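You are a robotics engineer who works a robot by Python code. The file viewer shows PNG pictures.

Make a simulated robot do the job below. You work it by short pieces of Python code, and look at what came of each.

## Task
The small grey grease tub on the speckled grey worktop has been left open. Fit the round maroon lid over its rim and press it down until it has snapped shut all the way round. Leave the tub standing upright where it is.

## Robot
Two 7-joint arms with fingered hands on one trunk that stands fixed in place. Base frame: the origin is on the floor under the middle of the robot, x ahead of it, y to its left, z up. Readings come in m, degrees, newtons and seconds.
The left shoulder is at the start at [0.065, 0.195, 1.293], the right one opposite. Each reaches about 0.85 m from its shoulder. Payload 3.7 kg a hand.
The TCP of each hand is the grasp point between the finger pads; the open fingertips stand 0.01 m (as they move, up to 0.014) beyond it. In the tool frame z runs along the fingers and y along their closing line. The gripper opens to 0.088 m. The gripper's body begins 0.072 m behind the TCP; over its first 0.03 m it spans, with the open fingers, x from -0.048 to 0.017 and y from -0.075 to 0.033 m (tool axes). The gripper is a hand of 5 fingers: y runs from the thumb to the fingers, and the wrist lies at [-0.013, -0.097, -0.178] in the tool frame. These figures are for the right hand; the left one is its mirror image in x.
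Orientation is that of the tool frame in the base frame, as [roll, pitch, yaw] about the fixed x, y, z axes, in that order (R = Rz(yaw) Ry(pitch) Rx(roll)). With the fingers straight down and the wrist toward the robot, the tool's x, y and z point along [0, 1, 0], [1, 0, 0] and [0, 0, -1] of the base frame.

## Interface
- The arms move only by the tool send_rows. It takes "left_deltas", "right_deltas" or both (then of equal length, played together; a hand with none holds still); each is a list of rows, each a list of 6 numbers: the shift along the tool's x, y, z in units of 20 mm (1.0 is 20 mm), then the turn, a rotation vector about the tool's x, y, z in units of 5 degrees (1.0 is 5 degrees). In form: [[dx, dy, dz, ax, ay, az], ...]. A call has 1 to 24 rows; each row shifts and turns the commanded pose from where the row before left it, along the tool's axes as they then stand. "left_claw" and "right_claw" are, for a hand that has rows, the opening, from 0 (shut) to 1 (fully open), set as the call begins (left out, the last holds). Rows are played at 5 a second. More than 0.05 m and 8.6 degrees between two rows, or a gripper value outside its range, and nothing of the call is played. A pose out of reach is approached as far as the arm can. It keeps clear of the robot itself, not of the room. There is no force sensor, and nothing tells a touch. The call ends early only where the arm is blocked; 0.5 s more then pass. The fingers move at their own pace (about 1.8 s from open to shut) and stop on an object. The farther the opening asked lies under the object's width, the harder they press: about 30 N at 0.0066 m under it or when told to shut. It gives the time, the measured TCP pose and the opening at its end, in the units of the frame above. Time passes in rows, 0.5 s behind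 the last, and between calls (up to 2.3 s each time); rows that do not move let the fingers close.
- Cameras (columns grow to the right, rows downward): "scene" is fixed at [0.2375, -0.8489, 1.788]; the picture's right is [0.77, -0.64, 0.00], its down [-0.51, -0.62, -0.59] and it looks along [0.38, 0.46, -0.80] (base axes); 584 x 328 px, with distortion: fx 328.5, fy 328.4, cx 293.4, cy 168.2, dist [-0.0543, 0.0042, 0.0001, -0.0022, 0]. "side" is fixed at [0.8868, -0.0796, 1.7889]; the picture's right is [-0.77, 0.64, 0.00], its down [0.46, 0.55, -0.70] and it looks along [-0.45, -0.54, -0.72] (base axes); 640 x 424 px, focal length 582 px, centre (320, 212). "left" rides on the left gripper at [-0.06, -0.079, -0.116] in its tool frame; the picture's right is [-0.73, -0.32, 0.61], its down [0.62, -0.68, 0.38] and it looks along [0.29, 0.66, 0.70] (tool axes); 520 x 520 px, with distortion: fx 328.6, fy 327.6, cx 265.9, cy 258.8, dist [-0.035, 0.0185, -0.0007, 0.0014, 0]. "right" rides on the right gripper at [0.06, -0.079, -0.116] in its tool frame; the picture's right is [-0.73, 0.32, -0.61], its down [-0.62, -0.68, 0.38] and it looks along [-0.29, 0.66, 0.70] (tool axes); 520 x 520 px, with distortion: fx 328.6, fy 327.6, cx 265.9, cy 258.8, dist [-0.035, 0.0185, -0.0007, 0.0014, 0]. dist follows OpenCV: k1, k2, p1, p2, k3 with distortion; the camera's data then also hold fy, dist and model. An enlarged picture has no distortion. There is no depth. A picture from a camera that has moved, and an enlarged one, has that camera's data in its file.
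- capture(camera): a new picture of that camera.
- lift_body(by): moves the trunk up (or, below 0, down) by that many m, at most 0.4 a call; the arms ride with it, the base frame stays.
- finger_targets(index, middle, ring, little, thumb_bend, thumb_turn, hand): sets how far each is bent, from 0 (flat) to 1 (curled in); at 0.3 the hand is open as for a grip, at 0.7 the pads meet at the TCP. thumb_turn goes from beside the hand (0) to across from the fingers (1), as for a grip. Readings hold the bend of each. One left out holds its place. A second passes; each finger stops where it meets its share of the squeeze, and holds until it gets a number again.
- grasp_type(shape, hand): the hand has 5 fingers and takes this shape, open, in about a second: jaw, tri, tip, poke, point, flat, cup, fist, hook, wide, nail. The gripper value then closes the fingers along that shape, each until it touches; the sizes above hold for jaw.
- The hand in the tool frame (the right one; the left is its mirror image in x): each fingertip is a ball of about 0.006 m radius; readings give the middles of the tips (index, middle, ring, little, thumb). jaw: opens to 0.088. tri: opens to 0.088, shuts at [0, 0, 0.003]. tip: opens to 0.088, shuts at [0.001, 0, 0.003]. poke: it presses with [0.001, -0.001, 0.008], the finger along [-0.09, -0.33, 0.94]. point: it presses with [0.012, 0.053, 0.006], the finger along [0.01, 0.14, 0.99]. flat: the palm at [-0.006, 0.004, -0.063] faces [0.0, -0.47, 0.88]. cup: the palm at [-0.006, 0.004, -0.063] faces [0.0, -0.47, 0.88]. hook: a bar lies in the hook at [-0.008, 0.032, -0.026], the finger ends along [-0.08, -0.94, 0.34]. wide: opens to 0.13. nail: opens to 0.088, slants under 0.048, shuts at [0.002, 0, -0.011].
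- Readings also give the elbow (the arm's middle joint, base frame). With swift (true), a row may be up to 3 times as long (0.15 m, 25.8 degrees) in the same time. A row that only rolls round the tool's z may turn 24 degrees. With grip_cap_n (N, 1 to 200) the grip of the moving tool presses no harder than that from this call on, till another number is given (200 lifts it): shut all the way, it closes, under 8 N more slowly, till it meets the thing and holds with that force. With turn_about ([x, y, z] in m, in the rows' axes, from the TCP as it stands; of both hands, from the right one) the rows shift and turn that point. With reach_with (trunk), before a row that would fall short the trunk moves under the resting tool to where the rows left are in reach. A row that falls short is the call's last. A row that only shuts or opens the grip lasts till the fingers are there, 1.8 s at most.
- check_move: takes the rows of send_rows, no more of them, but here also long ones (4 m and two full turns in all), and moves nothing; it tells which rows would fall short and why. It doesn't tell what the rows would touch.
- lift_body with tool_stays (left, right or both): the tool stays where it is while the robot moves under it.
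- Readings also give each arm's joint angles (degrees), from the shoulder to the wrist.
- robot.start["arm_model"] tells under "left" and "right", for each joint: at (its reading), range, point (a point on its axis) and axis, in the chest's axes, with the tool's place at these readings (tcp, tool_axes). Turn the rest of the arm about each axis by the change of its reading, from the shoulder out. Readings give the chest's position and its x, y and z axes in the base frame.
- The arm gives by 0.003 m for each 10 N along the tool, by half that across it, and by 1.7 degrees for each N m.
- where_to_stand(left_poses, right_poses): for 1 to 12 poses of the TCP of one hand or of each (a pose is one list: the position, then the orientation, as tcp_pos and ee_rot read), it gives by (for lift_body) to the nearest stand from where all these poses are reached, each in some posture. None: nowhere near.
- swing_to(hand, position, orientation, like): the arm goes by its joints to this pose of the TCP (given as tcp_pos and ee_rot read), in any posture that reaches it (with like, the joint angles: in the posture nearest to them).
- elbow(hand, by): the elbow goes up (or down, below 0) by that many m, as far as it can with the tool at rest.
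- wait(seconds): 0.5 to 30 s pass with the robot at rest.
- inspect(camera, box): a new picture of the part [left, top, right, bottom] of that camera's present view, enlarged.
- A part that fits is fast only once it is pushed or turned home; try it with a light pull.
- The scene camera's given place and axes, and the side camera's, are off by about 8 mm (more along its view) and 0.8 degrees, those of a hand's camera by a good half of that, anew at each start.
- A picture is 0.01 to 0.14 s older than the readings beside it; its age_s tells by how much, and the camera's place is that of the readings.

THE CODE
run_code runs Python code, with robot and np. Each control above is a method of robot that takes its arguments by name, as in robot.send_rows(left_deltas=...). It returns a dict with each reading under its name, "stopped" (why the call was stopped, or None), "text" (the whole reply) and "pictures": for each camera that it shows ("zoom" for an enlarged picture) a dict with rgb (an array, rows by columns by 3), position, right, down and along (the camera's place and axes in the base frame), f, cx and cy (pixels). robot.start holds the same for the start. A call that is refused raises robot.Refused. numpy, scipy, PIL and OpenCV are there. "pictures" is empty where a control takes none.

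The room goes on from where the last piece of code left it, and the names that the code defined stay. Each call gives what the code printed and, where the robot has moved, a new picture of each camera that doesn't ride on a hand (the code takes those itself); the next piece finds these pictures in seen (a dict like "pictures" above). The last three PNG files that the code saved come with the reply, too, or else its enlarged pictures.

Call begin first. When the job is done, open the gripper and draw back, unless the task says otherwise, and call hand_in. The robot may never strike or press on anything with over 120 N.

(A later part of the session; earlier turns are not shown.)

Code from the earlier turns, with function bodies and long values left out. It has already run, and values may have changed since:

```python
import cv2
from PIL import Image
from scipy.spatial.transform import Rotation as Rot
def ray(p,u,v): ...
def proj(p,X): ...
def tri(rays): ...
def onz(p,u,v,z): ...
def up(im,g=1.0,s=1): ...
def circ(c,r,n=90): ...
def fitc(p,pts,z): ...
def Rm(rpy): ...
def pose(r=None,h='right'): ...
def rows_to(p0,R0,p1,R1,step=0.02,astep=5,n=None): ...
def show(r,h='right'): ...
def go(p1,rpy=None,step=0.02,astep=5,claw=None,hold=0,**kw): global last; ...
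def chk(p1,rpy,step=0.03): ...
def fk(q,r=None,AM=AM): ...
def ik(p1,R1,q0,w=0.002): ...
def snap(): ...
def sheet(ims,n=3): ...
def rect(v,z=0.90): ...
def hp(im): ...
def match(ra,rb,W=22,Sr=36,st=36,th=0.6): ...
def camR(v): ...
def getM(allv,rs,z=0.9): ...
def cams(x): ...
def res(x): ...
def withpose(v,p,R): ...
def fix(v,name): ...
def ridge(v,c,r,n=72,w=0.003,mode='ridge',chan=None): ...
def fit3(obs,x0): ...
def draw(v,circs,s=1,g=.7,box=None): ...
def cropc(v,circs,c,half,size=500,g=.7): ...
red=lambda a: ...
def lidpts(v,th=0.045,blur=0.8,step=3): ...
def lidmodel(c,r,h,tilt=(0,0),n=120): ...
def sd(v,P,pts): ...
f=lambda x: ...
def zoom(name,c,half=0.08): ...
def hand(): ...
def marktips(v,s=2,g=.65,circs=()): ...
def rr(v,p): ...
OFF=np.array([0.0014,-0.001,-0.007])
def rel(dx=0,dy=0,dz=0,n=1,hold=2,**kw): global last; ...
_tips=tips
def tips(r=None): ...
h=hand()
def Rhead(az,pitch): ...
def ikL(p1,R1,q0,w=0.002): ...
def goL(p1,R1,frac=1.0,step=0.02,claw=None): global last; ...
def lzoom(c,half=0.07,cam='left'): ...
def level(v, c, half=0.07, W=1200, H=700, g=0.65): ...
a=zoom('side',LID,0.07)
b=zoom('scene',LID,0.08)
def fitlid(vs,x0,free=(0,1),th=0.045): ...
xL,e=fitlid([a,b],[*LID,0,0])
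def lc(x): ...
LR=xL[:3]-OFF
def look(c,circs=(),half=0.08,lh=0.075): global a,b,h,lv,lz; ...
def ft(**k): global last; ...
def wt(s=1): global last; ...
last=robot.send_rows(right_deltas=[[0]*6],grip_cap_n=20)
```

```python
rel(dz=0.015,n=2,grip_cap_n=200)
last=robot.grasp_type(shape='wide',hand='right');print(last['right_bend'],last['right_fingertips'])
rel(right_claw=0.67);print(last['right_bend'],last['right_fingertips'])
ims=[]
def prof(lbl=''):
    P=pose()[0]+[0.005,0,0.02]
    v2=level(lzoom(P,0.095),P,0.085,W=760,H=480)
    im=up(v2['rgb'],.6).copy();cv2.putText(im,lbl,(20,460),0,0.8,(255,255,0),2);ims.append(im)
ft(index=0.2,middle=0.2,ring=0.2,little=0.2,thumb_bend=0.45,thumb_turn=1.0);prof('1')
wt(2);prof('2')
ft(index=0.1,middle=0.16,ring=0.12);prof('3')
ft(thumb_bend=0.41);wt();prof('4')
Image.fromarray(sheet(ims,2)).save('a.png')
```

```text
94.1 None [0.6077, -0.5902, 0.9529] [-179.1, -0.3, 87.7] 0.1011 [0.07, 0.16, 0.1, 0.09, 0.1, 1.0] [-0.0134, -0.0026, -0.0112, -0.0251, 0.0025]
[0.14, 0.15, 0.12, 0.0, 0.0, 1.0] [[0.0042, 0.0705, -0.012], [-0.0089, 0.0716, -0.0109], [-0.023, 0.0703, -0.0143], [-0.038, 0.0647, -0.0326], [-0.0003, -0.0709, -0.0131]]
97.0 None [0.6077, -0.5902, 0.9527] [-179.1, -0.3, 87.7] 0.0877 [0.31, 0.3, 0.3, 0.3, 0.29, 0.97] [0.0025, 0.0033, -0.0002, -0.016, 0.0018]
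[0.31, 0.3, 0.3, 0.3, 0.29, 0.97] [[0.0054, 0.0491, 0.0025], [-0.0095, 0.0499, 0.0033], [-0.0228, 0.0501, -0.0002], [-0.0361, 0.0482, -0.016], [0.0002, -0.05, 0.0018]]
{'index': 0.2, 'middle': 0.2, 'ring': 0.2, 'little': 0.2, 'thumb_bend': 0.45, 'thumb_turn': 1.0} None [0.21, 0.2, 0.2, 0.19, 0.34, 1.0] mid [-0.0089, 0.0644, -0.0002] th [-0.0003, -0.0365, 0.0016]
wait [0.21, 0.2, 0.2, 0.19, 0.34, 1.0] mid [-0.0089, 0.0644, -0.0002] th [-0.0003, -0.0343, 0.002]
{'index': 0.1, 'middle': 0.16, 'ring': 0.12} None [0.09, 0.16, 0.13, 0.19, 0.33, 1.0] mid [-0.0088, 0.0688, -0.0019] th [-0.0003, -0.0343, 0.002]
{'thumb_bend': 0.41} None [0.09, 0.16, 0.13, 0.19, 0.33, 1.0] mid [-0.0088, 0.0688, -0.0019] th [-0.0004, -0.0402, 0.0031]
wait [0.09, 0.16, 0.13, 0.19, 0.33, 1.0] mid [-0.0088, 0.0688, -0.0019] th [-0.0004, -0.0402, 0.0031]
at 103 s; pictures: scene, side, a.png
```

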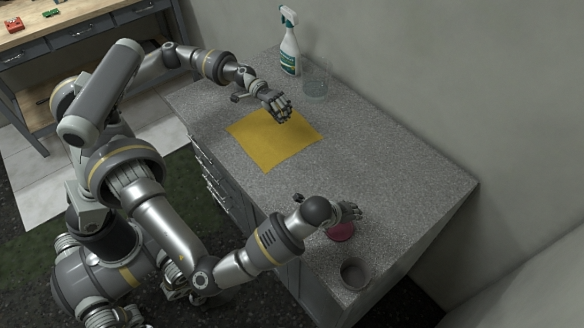

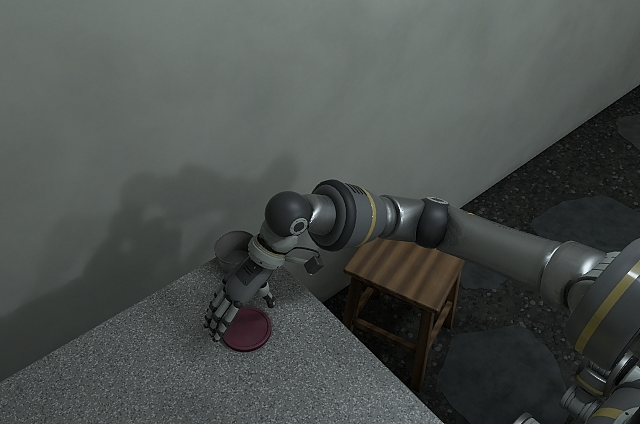

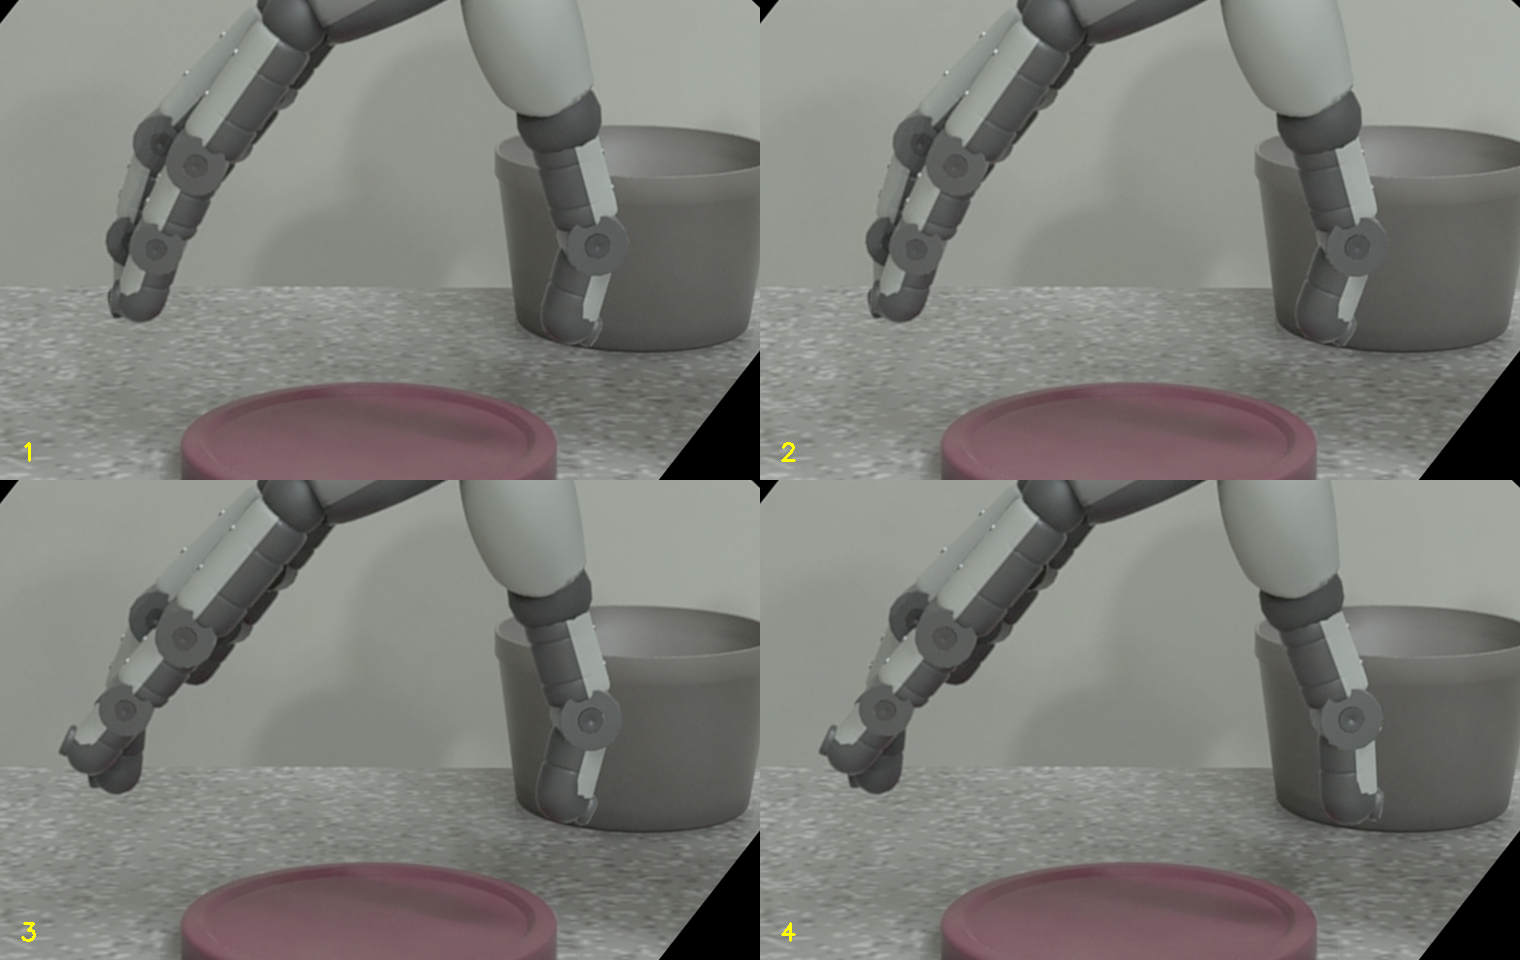

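```python
RG=Rm([180,0,88])@Rot.from_rotvec([np.radians(1.3),0,0]).as_matrix()
G=LR-Rm([180,0,88])@np.array([-0.0047,0.013,0]);print(G)
go([G[0],G[1],0.932],RG,step=0.008,hold=2)
p=pose()[0];rel(dx=G[0]-p[0],dy=G[1]-p[1],dz=0.9215-p[2],n=3)
p=pose()[0];rel(dx=(G[0]-p[0])*.6,dy=(G[1]-p[1])*.6,dz=0.917-p[2],n=2)
print(last['right_bend'],last['right_fingertips']);print(_tips().round(4),LR)
look(LR+[0,0,0.01])
```

```text
[ 0.60493873 -0.59178689  0.91034768]
t 104.1 stop None pos [0.6055, -0.5916, 0.932] rot [-178.7, 0.3, 87.8] w 0.0981 q [35.2, 70.5, 28.1, 88.0, 72.7, -81.1, -9.2] el [0.2455, -0.5118, 0.9859] chest [0.1993, 0.0011, 1.0957]
105.2 None [0.6047, -0.5915, 0.9216] [-178.7, 0.3, 87.8] 0.0981 [0.09, 0.16, 0.13, 0.19, 0.33, 1.0] [-0.011, -0.0019, -0.0094, -0.0202, 0.0031]
106.1 None [0.6058, -0.5915, 0.9177] [-178.7, 0.3, 87.8] 0.0981 [0.09, 0.16, 0.13, 0.19, 0.33, 1.0] [-0.011, -0.0019, -0.0094, -0.0202, 0.0031]
[0.09, 0.16, 0.13, 0.19, 0.33, 1.0] [[0.0079, 0.0714, -0.011], [-0.0088, 0.0688, -0.0019], [-0.0252, 0.0696, -0.0094], [-0.0393, 0.0542, -0.0202], [-0.0004, -0.0402, 0.0031]]
[[ 0.6777 -0.5863  0.927 ]
 [ 0.6742 -0.6029  0.9181]
 [ 0.6746 -0.6193  0.9257]
 [ 0.6589 -0.6328  0.9369]
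 [ 0.5656 -0.5904  0.9155]] [ 0.61776678 -0.59693772  0.91034768]
at 106 s; pictures: scene, side, a.png, b.png
```

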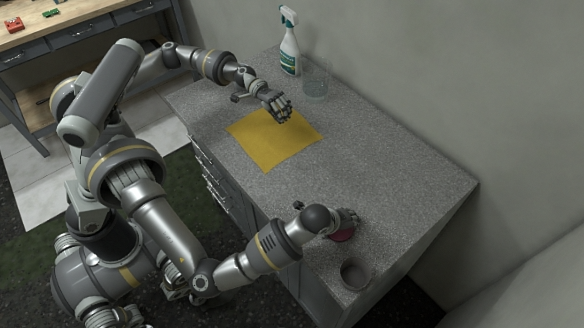

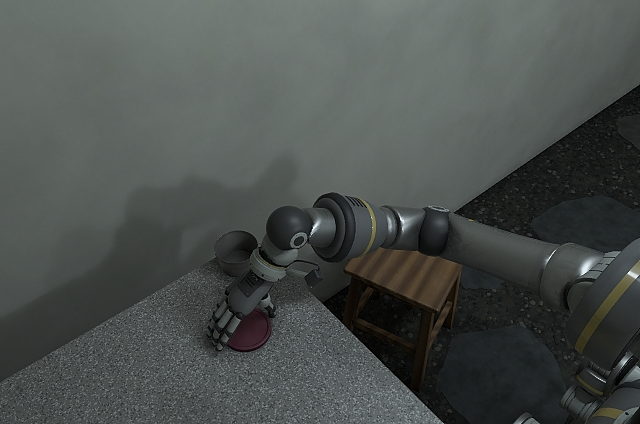

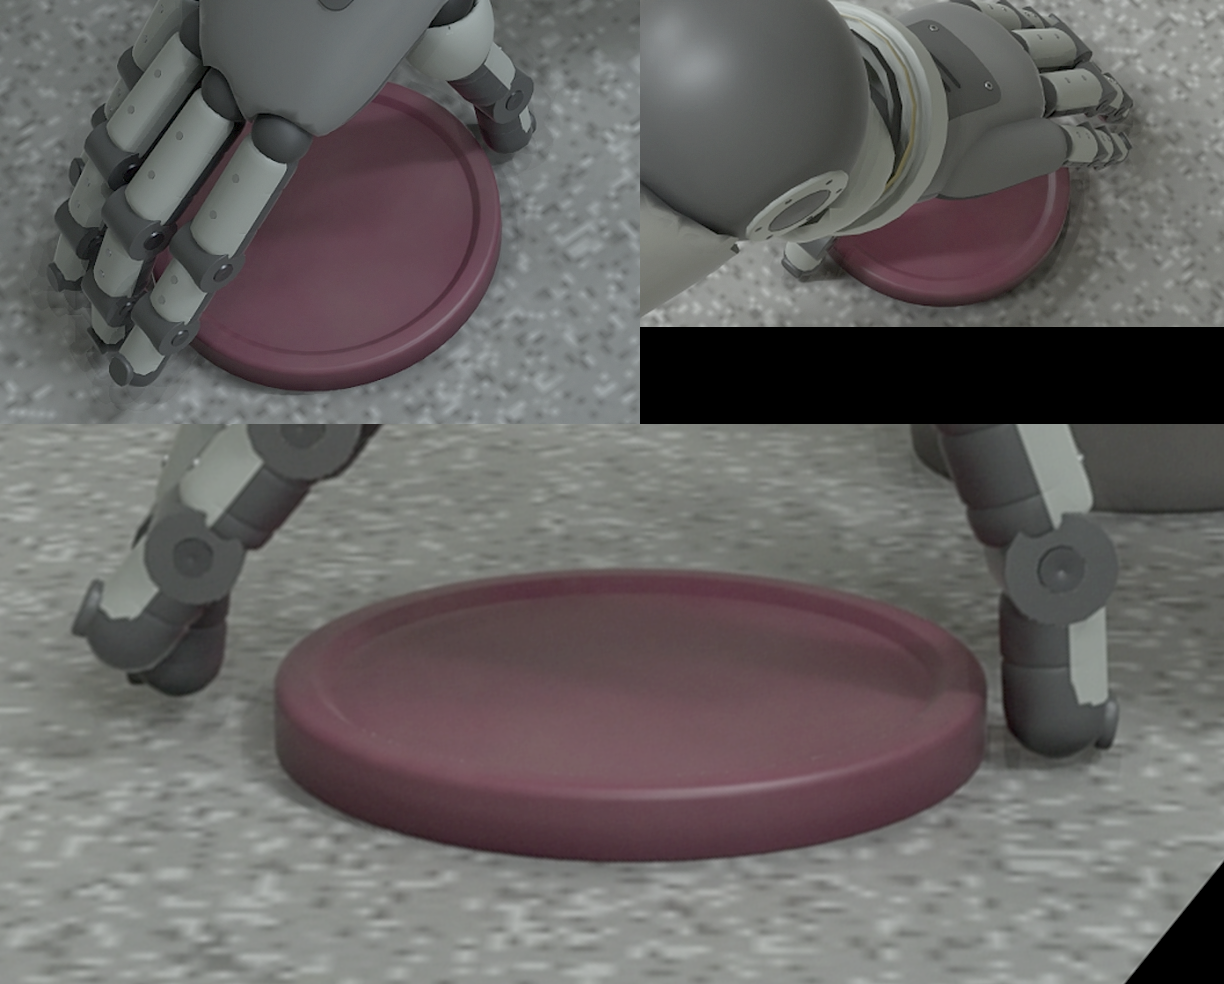

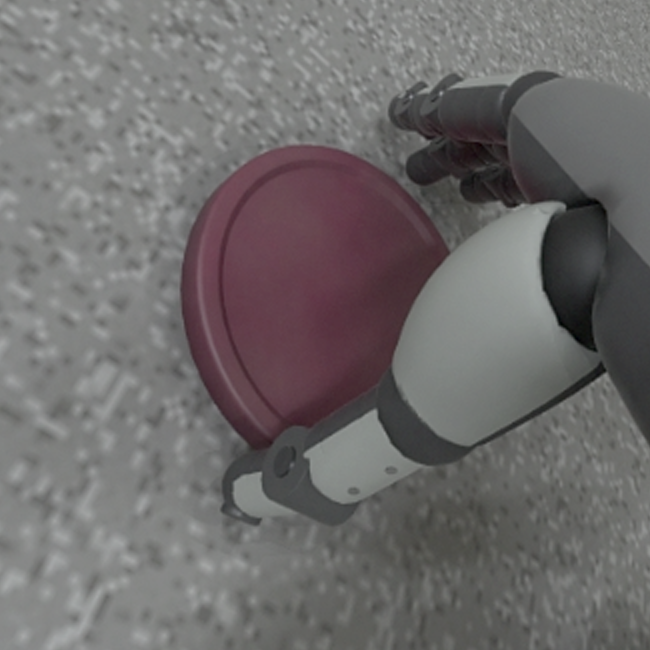

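```python
rel(dz=-0.001)
ft(middle=0.22);ft(middle=0.27);wt(0.5)
print(last['right_tcp_pos'],last['right_ee_rot'],_tips().round(4))
look(LR+[0,0,0.01])
```

```text
107.2 None [0.6054, -0.5923, 0.9155] [-178.7, 0.3, 87.8] 0.1023 [0.09, 0.16, 0.13, 0.19, 0.33, 1.0] [-0.011, -0.0019, -0.0094, -0.0202, 0.0022]
{'middle': 0.22} None [0.09, 0.23, 0.13, 0.19, 0.33, 1.0] mid [-0.0085, 0.0601, 0.003] th [-0.0039, -0.0439, 0.0026]
{'middle': 0.27} None [0.09, 0.24, 0.13, 0.19, 0.33, 1.0] mid [-0.0101, 0.059, -0.0006] th [-0.0039, -0.0439, 0.0026]
wait [0.09, 0.26, 0.13, 0.19, 0.33, 1.0] mid [-0.0102, 0.0566, -0.0007] th [0.0009, -0.0451, 0.0014]
[0.6057, -0.5923, 0.9164] [-178.7, 0.3, 87.8] [[ 0.6776 -0.5871  0.9257]
 [ 0.6619 -0.6047  0.9159]
 [ 0.6745 -0.6201  0.9244]
 [ 0.6588 -0.6336  0.9356]
 [ 0.5606 -0.5897  0.916 ]]
at 110 s; pictures: scene, side, a.png, b.png
```

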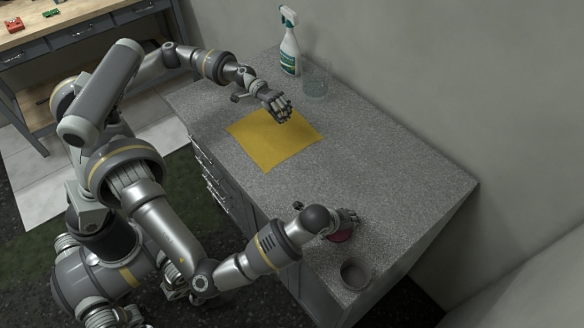

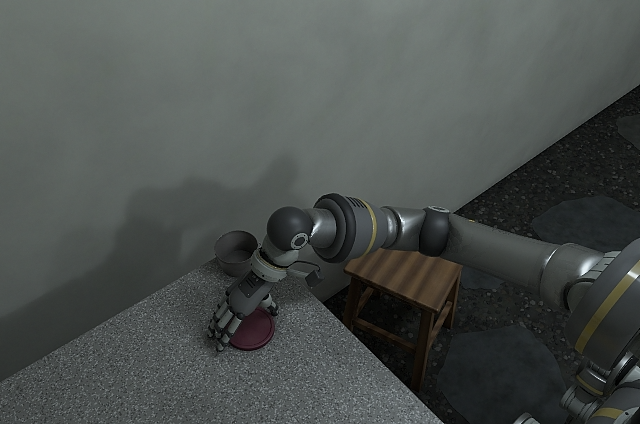

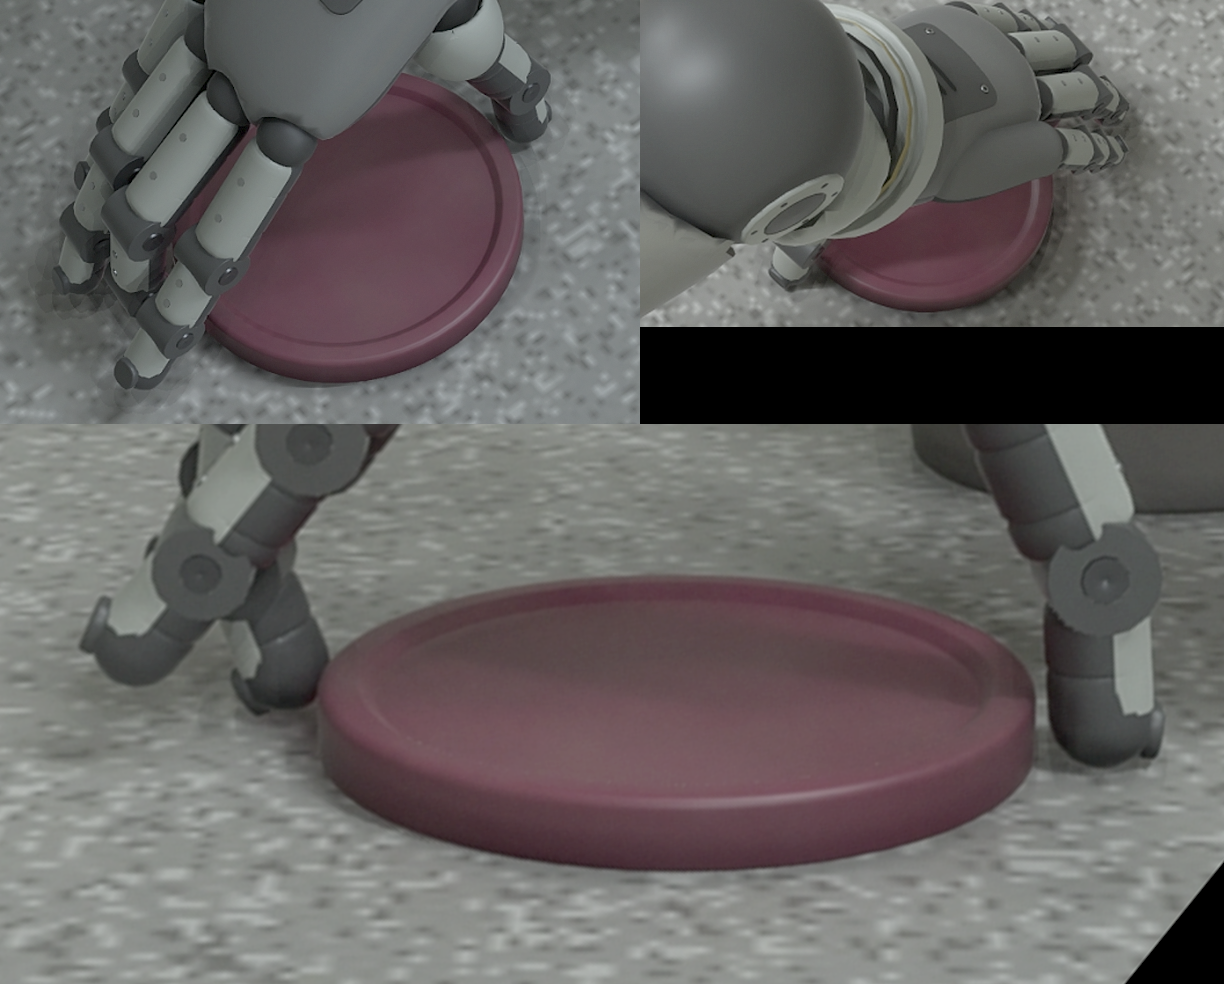

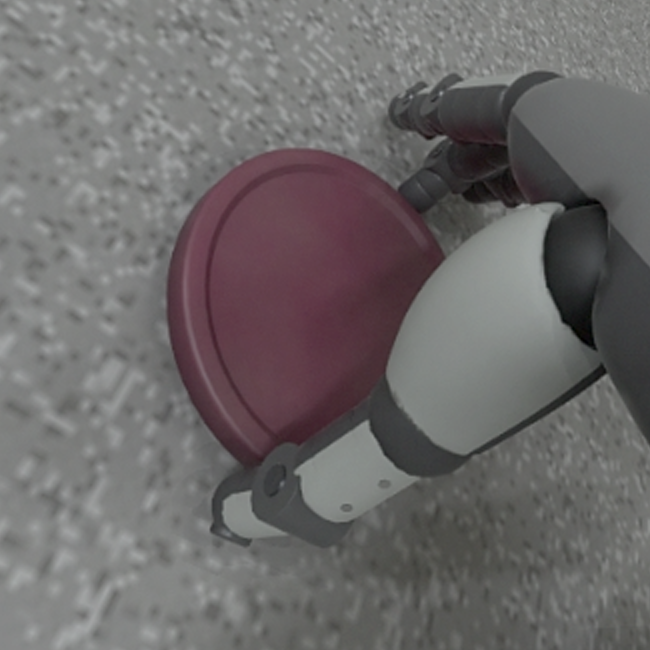

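```python
ft(middle=0.30,thumb_bend=0.44);wt(1)
print(last['right_tcp_pos'],last['right_ee_rot'],_tips().round(4))
look(LR+[0,0,0.01])
```

```text
{'middle': 0.3, 'thumb_bend': 0.44} None [0.09, 0.31, 0.13, 0.19, 0.09, 0.95] mid [-0.0088, 0.0489, 0.0028] th [0.0119, -0.0481, 0.0012]
wait [0.09, 0.28, 0.13, 0.19, 0.09, 0.99] mid [-0.0074, 0.0536, 0.0023] th [0.0054, -0.0469, 0.0007]
[0.604, -0.5926, 0.9184] [-179.3, 0.5, 87.7] [[ 0.6758 -0.5875  0.9285]
 [ 0.6572 -0.6022  0.9155]
 [ 0.6726 -0.6205  0.9272]
 [ 0.6568 -0.6339  0.9383]
 [ 0.5573 -0.5853  0.9182]]
at 113 s; pictures: scene, side, a.png, b.png
```

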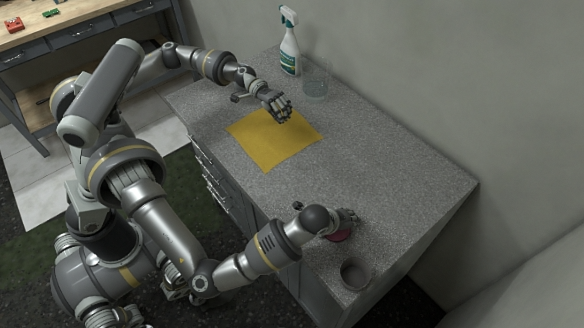

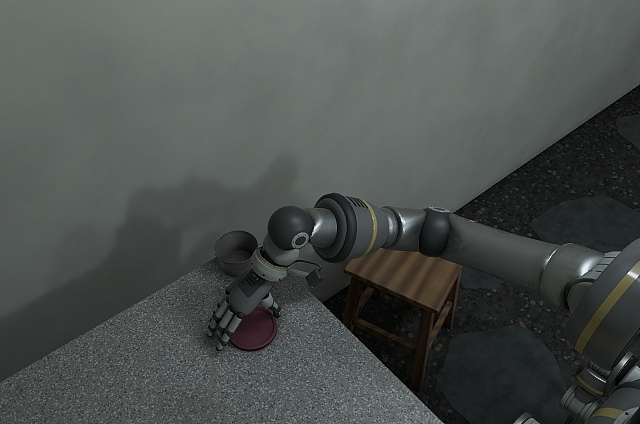

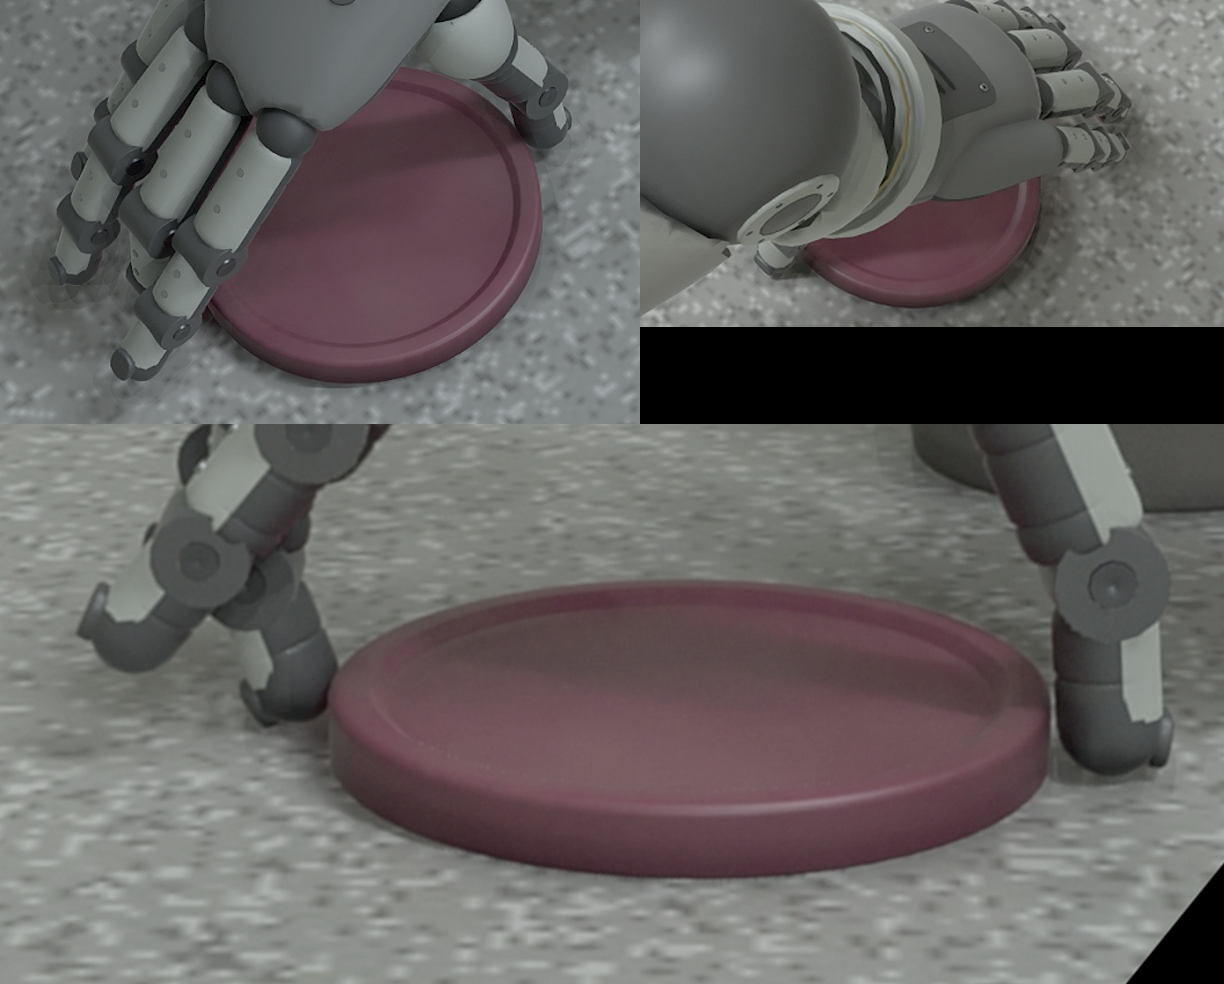

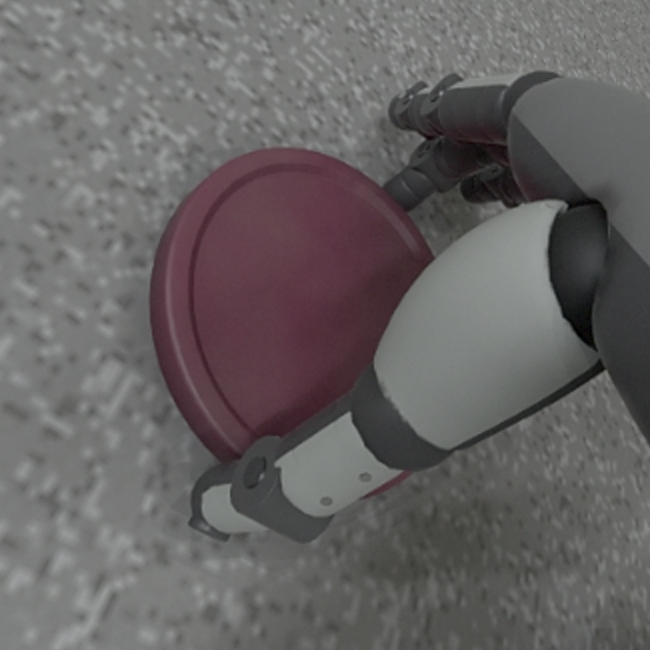

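```python
rel(dz=0.002,n=2,hold=3);print(last['right_fingertips'][1],last['right_fingertips'][4])
rel(dz=0.005,n=3,hold=3);print(last['right_fingertips'][1],last['right_fingertips'][4])
look(LR+[0,0,0.01])
```

```text
114.2 None [0.6056, -0.591, 0.9191] [-178.8, 0.0, 88.2] 0.1047 [0.09, 0.29, 0.13, 0.19, 0.09, 1.0] [-0.011, 0.0004, -0.0094, -0.0202, 0.0016]
[-0.0122, 0.0512, 0.0004] [0.0022, -0.0471, 0.0016]
116.0 None [0.6064, -0.5927, 0.9244] [-178.8, 0.1, 88.2] 0.1048 [0.09, 0.3, 0.13, 0.19, 0.08, 1.0] [-0.011, 0.0044, -0.0094, -0.0202, 0.0007]
[-0.0067, 0.0505, 0.0044] [0.0008, -0.0469, 0.0007]
at 116 s; pictures: scene, side, a.png, b.png
```

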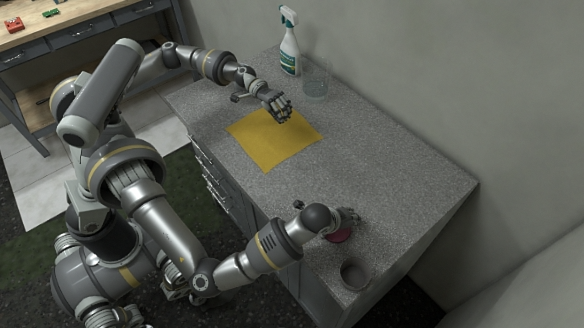

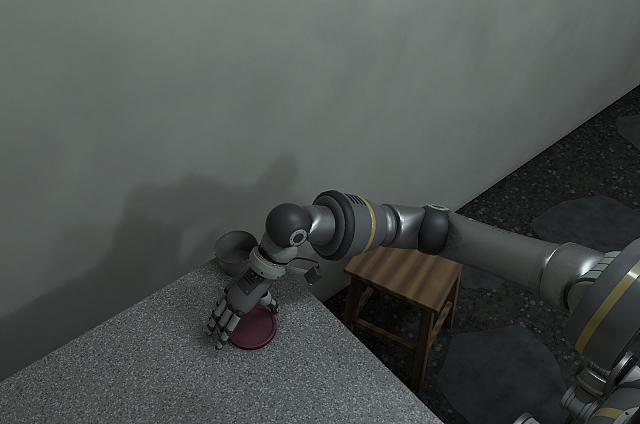

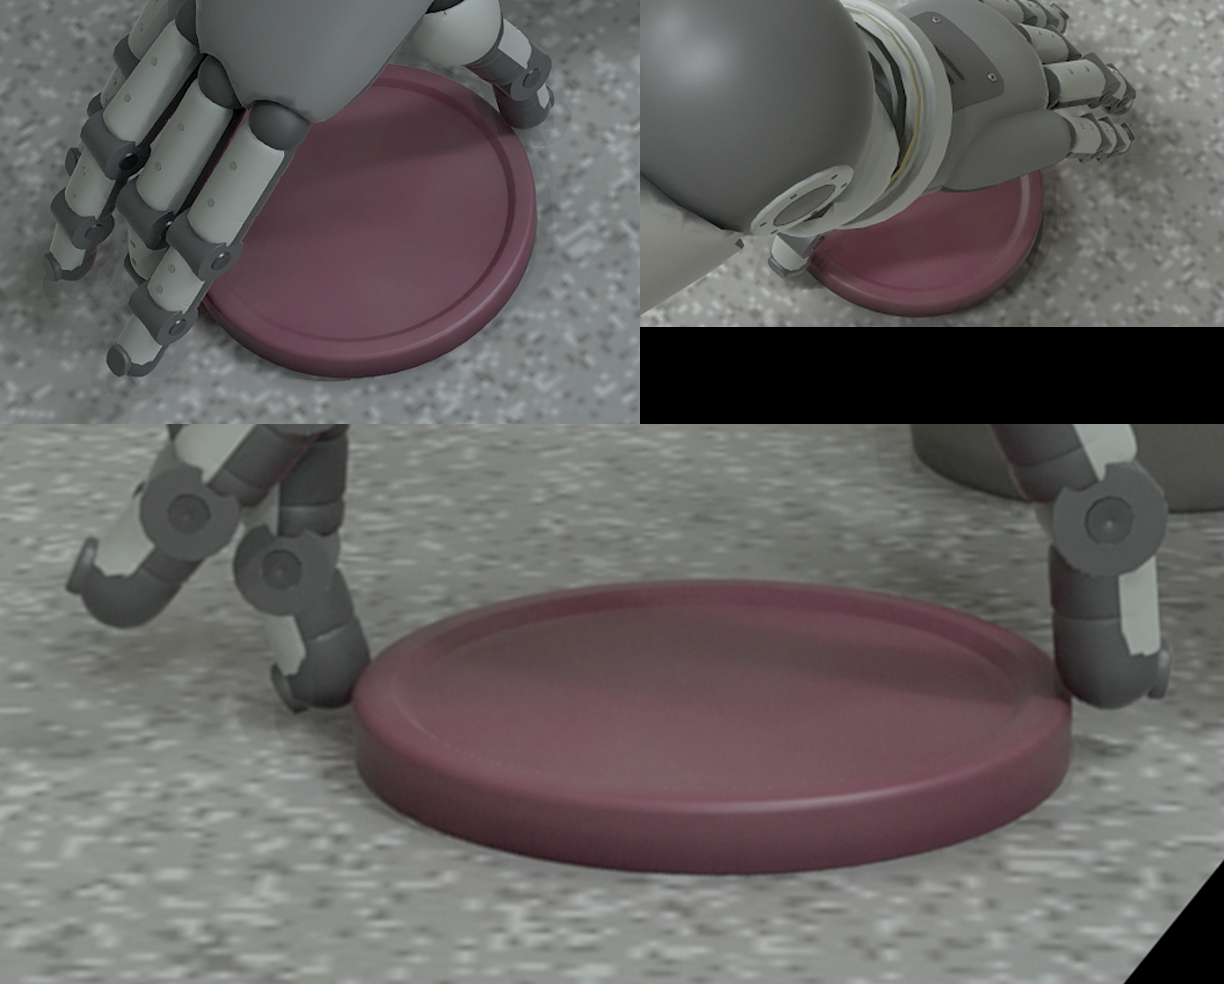

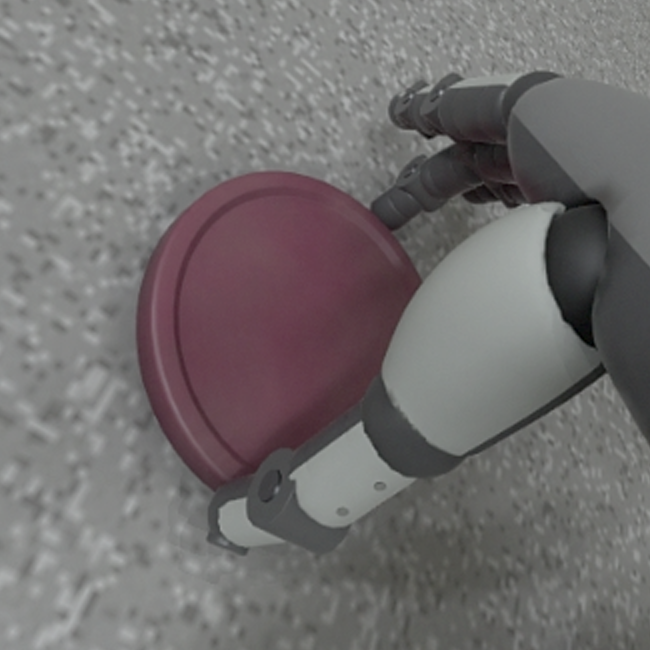

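```python
ft(middle=0.18,thumb_bend=0.25)
rel(dz=0.05,n=5)
last=robot.grasp_type(shape='wide',hand='right')
rel(dz=0.03,n=3,right_claw=0.75)
def findlid(x0,free=(0,1),half=0.07,usehand=False):
    global a,b,h
    a=zoom('side',x0[:3],half);b=zoom('scene',x0[:3],half*1.15);vs=[a,b]
    if usehand: h=hand();vs.append(h)
    x,e=fitlid(vs,x0,free);print('lid',x.round(4),e)
    Image.fromarray(np.hstack([cropc(v,lc(x),x[:3],0.065) for v in vs])).save('c.png')
    return x
xL=findlid(xL-[0.01,0,0,0,0],usehand=True)
print(last['right_bend'],last['right_fingertips'])
```

```text
{'middle': 0.18, 'thumb_bend': 0.25} None [0.09, 0.18, 0.13, 0.19, 0.2, 1.0] mid [-0.0085, 0.0661, -0.0001] th [-0.014, -0.053, -0.0029]
118.7 None [0.6066, -0.5915, 0.9748] [-178.7, 0.2, 88.2] 0.112 [0.09, 0.18, 0.13, 0.19, 0.2, 1.0] [-0.011, 0.0012, -0.0094, -0.0202, -0.0029]
121.1 None [0.6065, -0.5929, 1.0031] [-178.7, 0.1, 88.2] 0.0974 [0.31, 0.28, 0.27, 0.24, 0.15, 0.98] [0.001, 0.0013, -0.0018, -0.019, 0.0005]
lid [ 0.6    -0.6018  0.9033  0.      0.    ] 0.00020029713186894466
[0.31, 0.28, 0.27, 0.24, 0.15, 0.98] [[0.0055, 0.05, 0.001], [-0.0089, 0.0533, 0.0013], [-0.023, 0.0546, -0.0018], [-0.0361, 0.0532, -0.019], [0.0001, -0.0504, 0.0005]]
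at 121 s; pictures: scene, side, c.png
```

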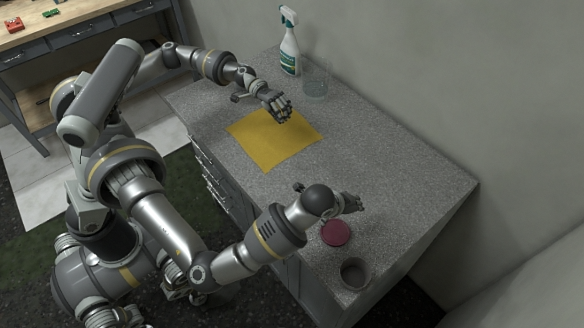

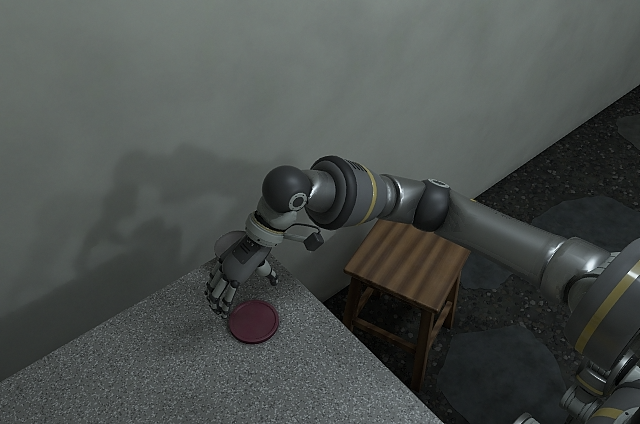

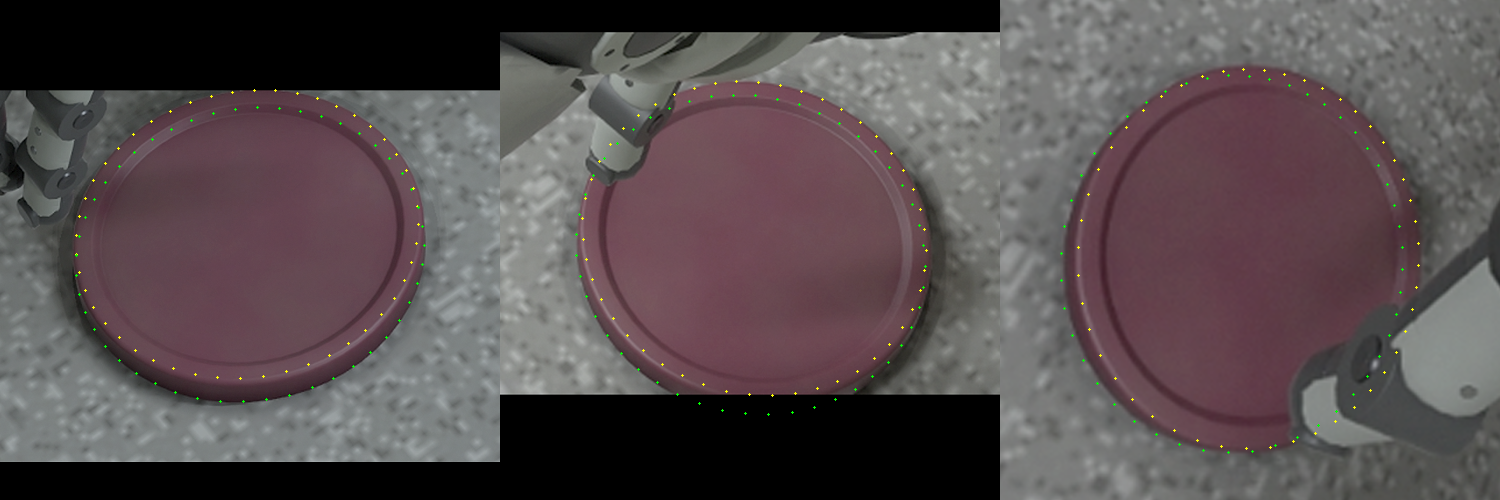

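```python
LR=xL[:3]-OFF
R88=Rm([180,0,88])
G=LR-R88@np.array([-0.0045,0.0,0]);print(G)
go([G[0],G[1],0.935],R88,step=0.012,hold=2,claw=0.74)
print(last['right_bend'],last['right_fingertips'])
p=pose()[0];rel(dx=G[0]-p[0],dy=G[1]-p[1],dz=0.924-p[2],n=3)
print(last['right_bend'],last['right_fingertips']);print(_tips().round(4),LR)
look(LR+[0,0,0.01])
```

```text
[ 0.59879111 -0.59634748  0.91034768]
t 122.8 stop None pos [0.597, -0.5954, 0.9355] rot [-179.9, 0.2, 87.8] w 0.0917 q [34.6, 68.4, 32.0, 88.6, 71.5, -83.0, -11.0] el [0.2412, -0.51, 0.9774] chest [0.2001, -0.0008, 1.0939]
[0.29, 0.28, 0.27, 0.24, 0.23, 0.97] [[0.0049, 0.0505, 0.002], [-0.0102, 0.0538, 0.0011], [-0.023, 0.0546, -0.0018], [-0.0361, 0.0532, -0.019], [0.0001, -0.0542, -0.0002]]
123.9 None [0.6001, -0.5971, 0.9246] [-179.8, 0.2, 87.8] 0.0916 [0.29, 0.28, 0.27, 0.24, 0.22, 0.97] [0.0028, 0.0011, -0.0018, -0.019, -0.0002]
[0.29, 0.28, 0.27, 0.24, 0.22, 0.97] [[0.0055, 0.0511, 0.0028], [-0.0102, 0.0538, 0.0011], [-0.023, 0.0546, -0.0018], [-0.0361, 0.0532, -0.019], [0.0001, -0.0542, -0.0002]]
[[ 0.6514 -0.5936  0.9216]
 [ 0.6535 -0.6094  0.9233]
 [ 0.6538 -0.6222  0.9263]
 [ 0.6519 -0.6352  0.9435]
 [ 0.5459 -0.5949  0.925 ]] [ 0.59863406 -0.60084474  0.91034768]
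at 124 s; pictures: scene, side, a.png, b.png
```

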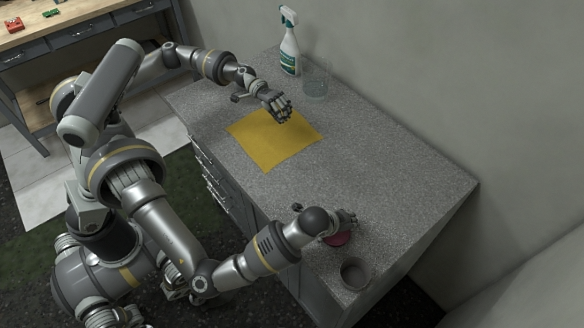

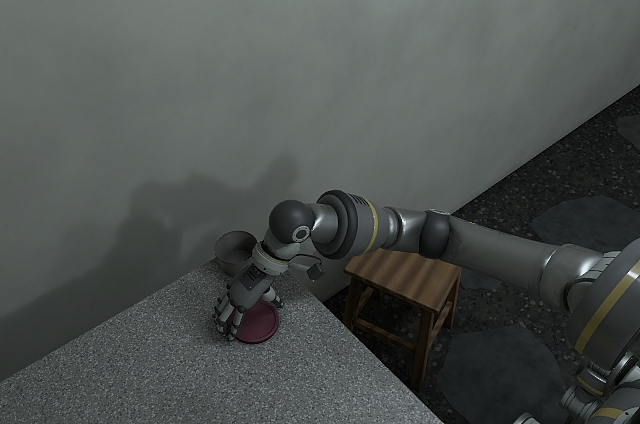

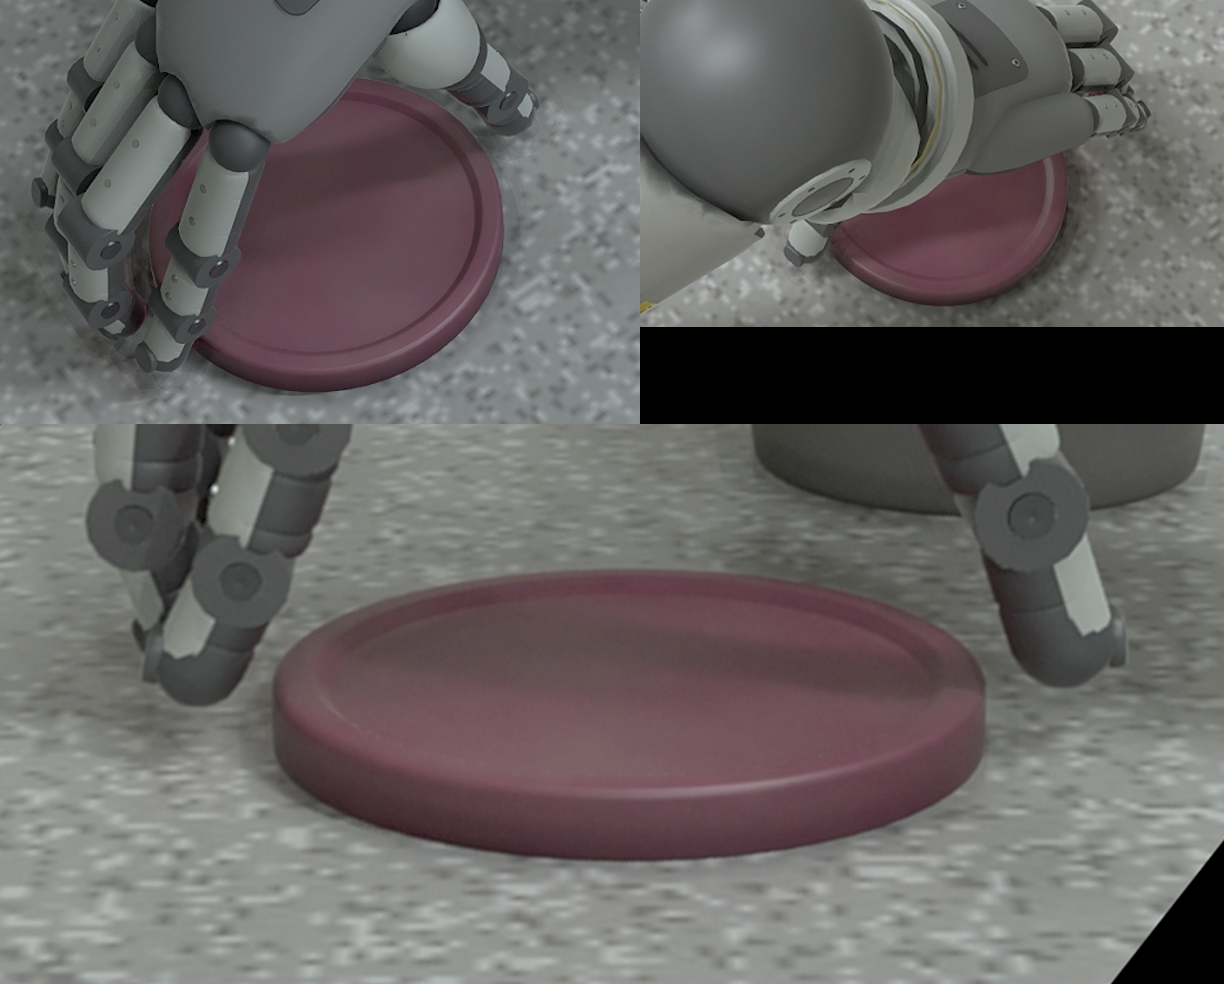

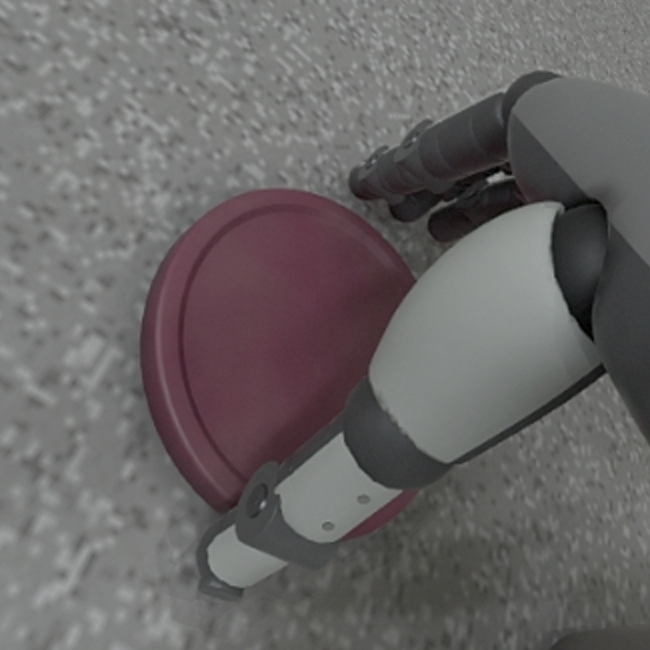

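```python
p=pose()[0];rel(dx=-0.0005,dy=0.0003,dz=0.9165-p[2],n=3,hold=3)
print(_tips().round(4))
look(LR+[0,0,0.01]);import shutil;shutil.copy('a.png','c.png')
rel(hold=8,right_claw=0.0,grip_cap_n=6)
wt(1)
print(last['right_tcp_pos'],last['right_grip_width'],last['right_fingertips']);print(_tips().round(4))
look(LR+[0,0,0.01])
```

```text
125.2 None [0.5999, -0.596, 0.9171] [179.9, 0.2, 87.8] 0.0912 [0.28, 0.27, 0.27, 0.24, 0.22, 0.97] [0.0028, 0.0006, -0.0018, -0.019, -0.0002]
[[ 0.6512 -0.5925  0.9144]
 [ 0.6529 -0.6071  0.9166]
 [ 0.6536 -0.6211  0.9191]
 [ 0.6516 -0.634   0.9363]
 [ 0.5457 -0.5938  0.9172]]
127.4 None [0.5997, -0.5963, 0.9189] [179.7, 0.2, 87.9] 0.0845 [0.31, 0.31, 0.35, 0.39, 0.32, 0.97] [0.0031, 0.0037, -0.0002, -0.013, 0.0009]
wait [0.31, 0.31, 0.35, 0.39, 0.32, 0.97] mid [-0.0088, 0.0479, 0.0028] th [-0.0003, -0.05, 0.0009]
[0.5996, -0.5964, 0.919] 0.0845 [[0.0052, 0.0465, 0.0031], [-0.0088, 0.0479, 0.0028], [-0.0231, 0.0453, -0.0002], [-0.0361, 0.0421, -0.013], [-0.0003, -0.05, 0.0009]]
[[ 0.6463 -0.5929  0.9161]
 [ 0.6472 -0.607   0.9165]
 [ 0.644  -0.6211  0.9195]
 [ 0.6403 -0.634   0.9323]
 [ 0.5496 -0.5949  0.9178]]
at 128 s; pictures: scene, side, c.png, a.png, b.png
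```

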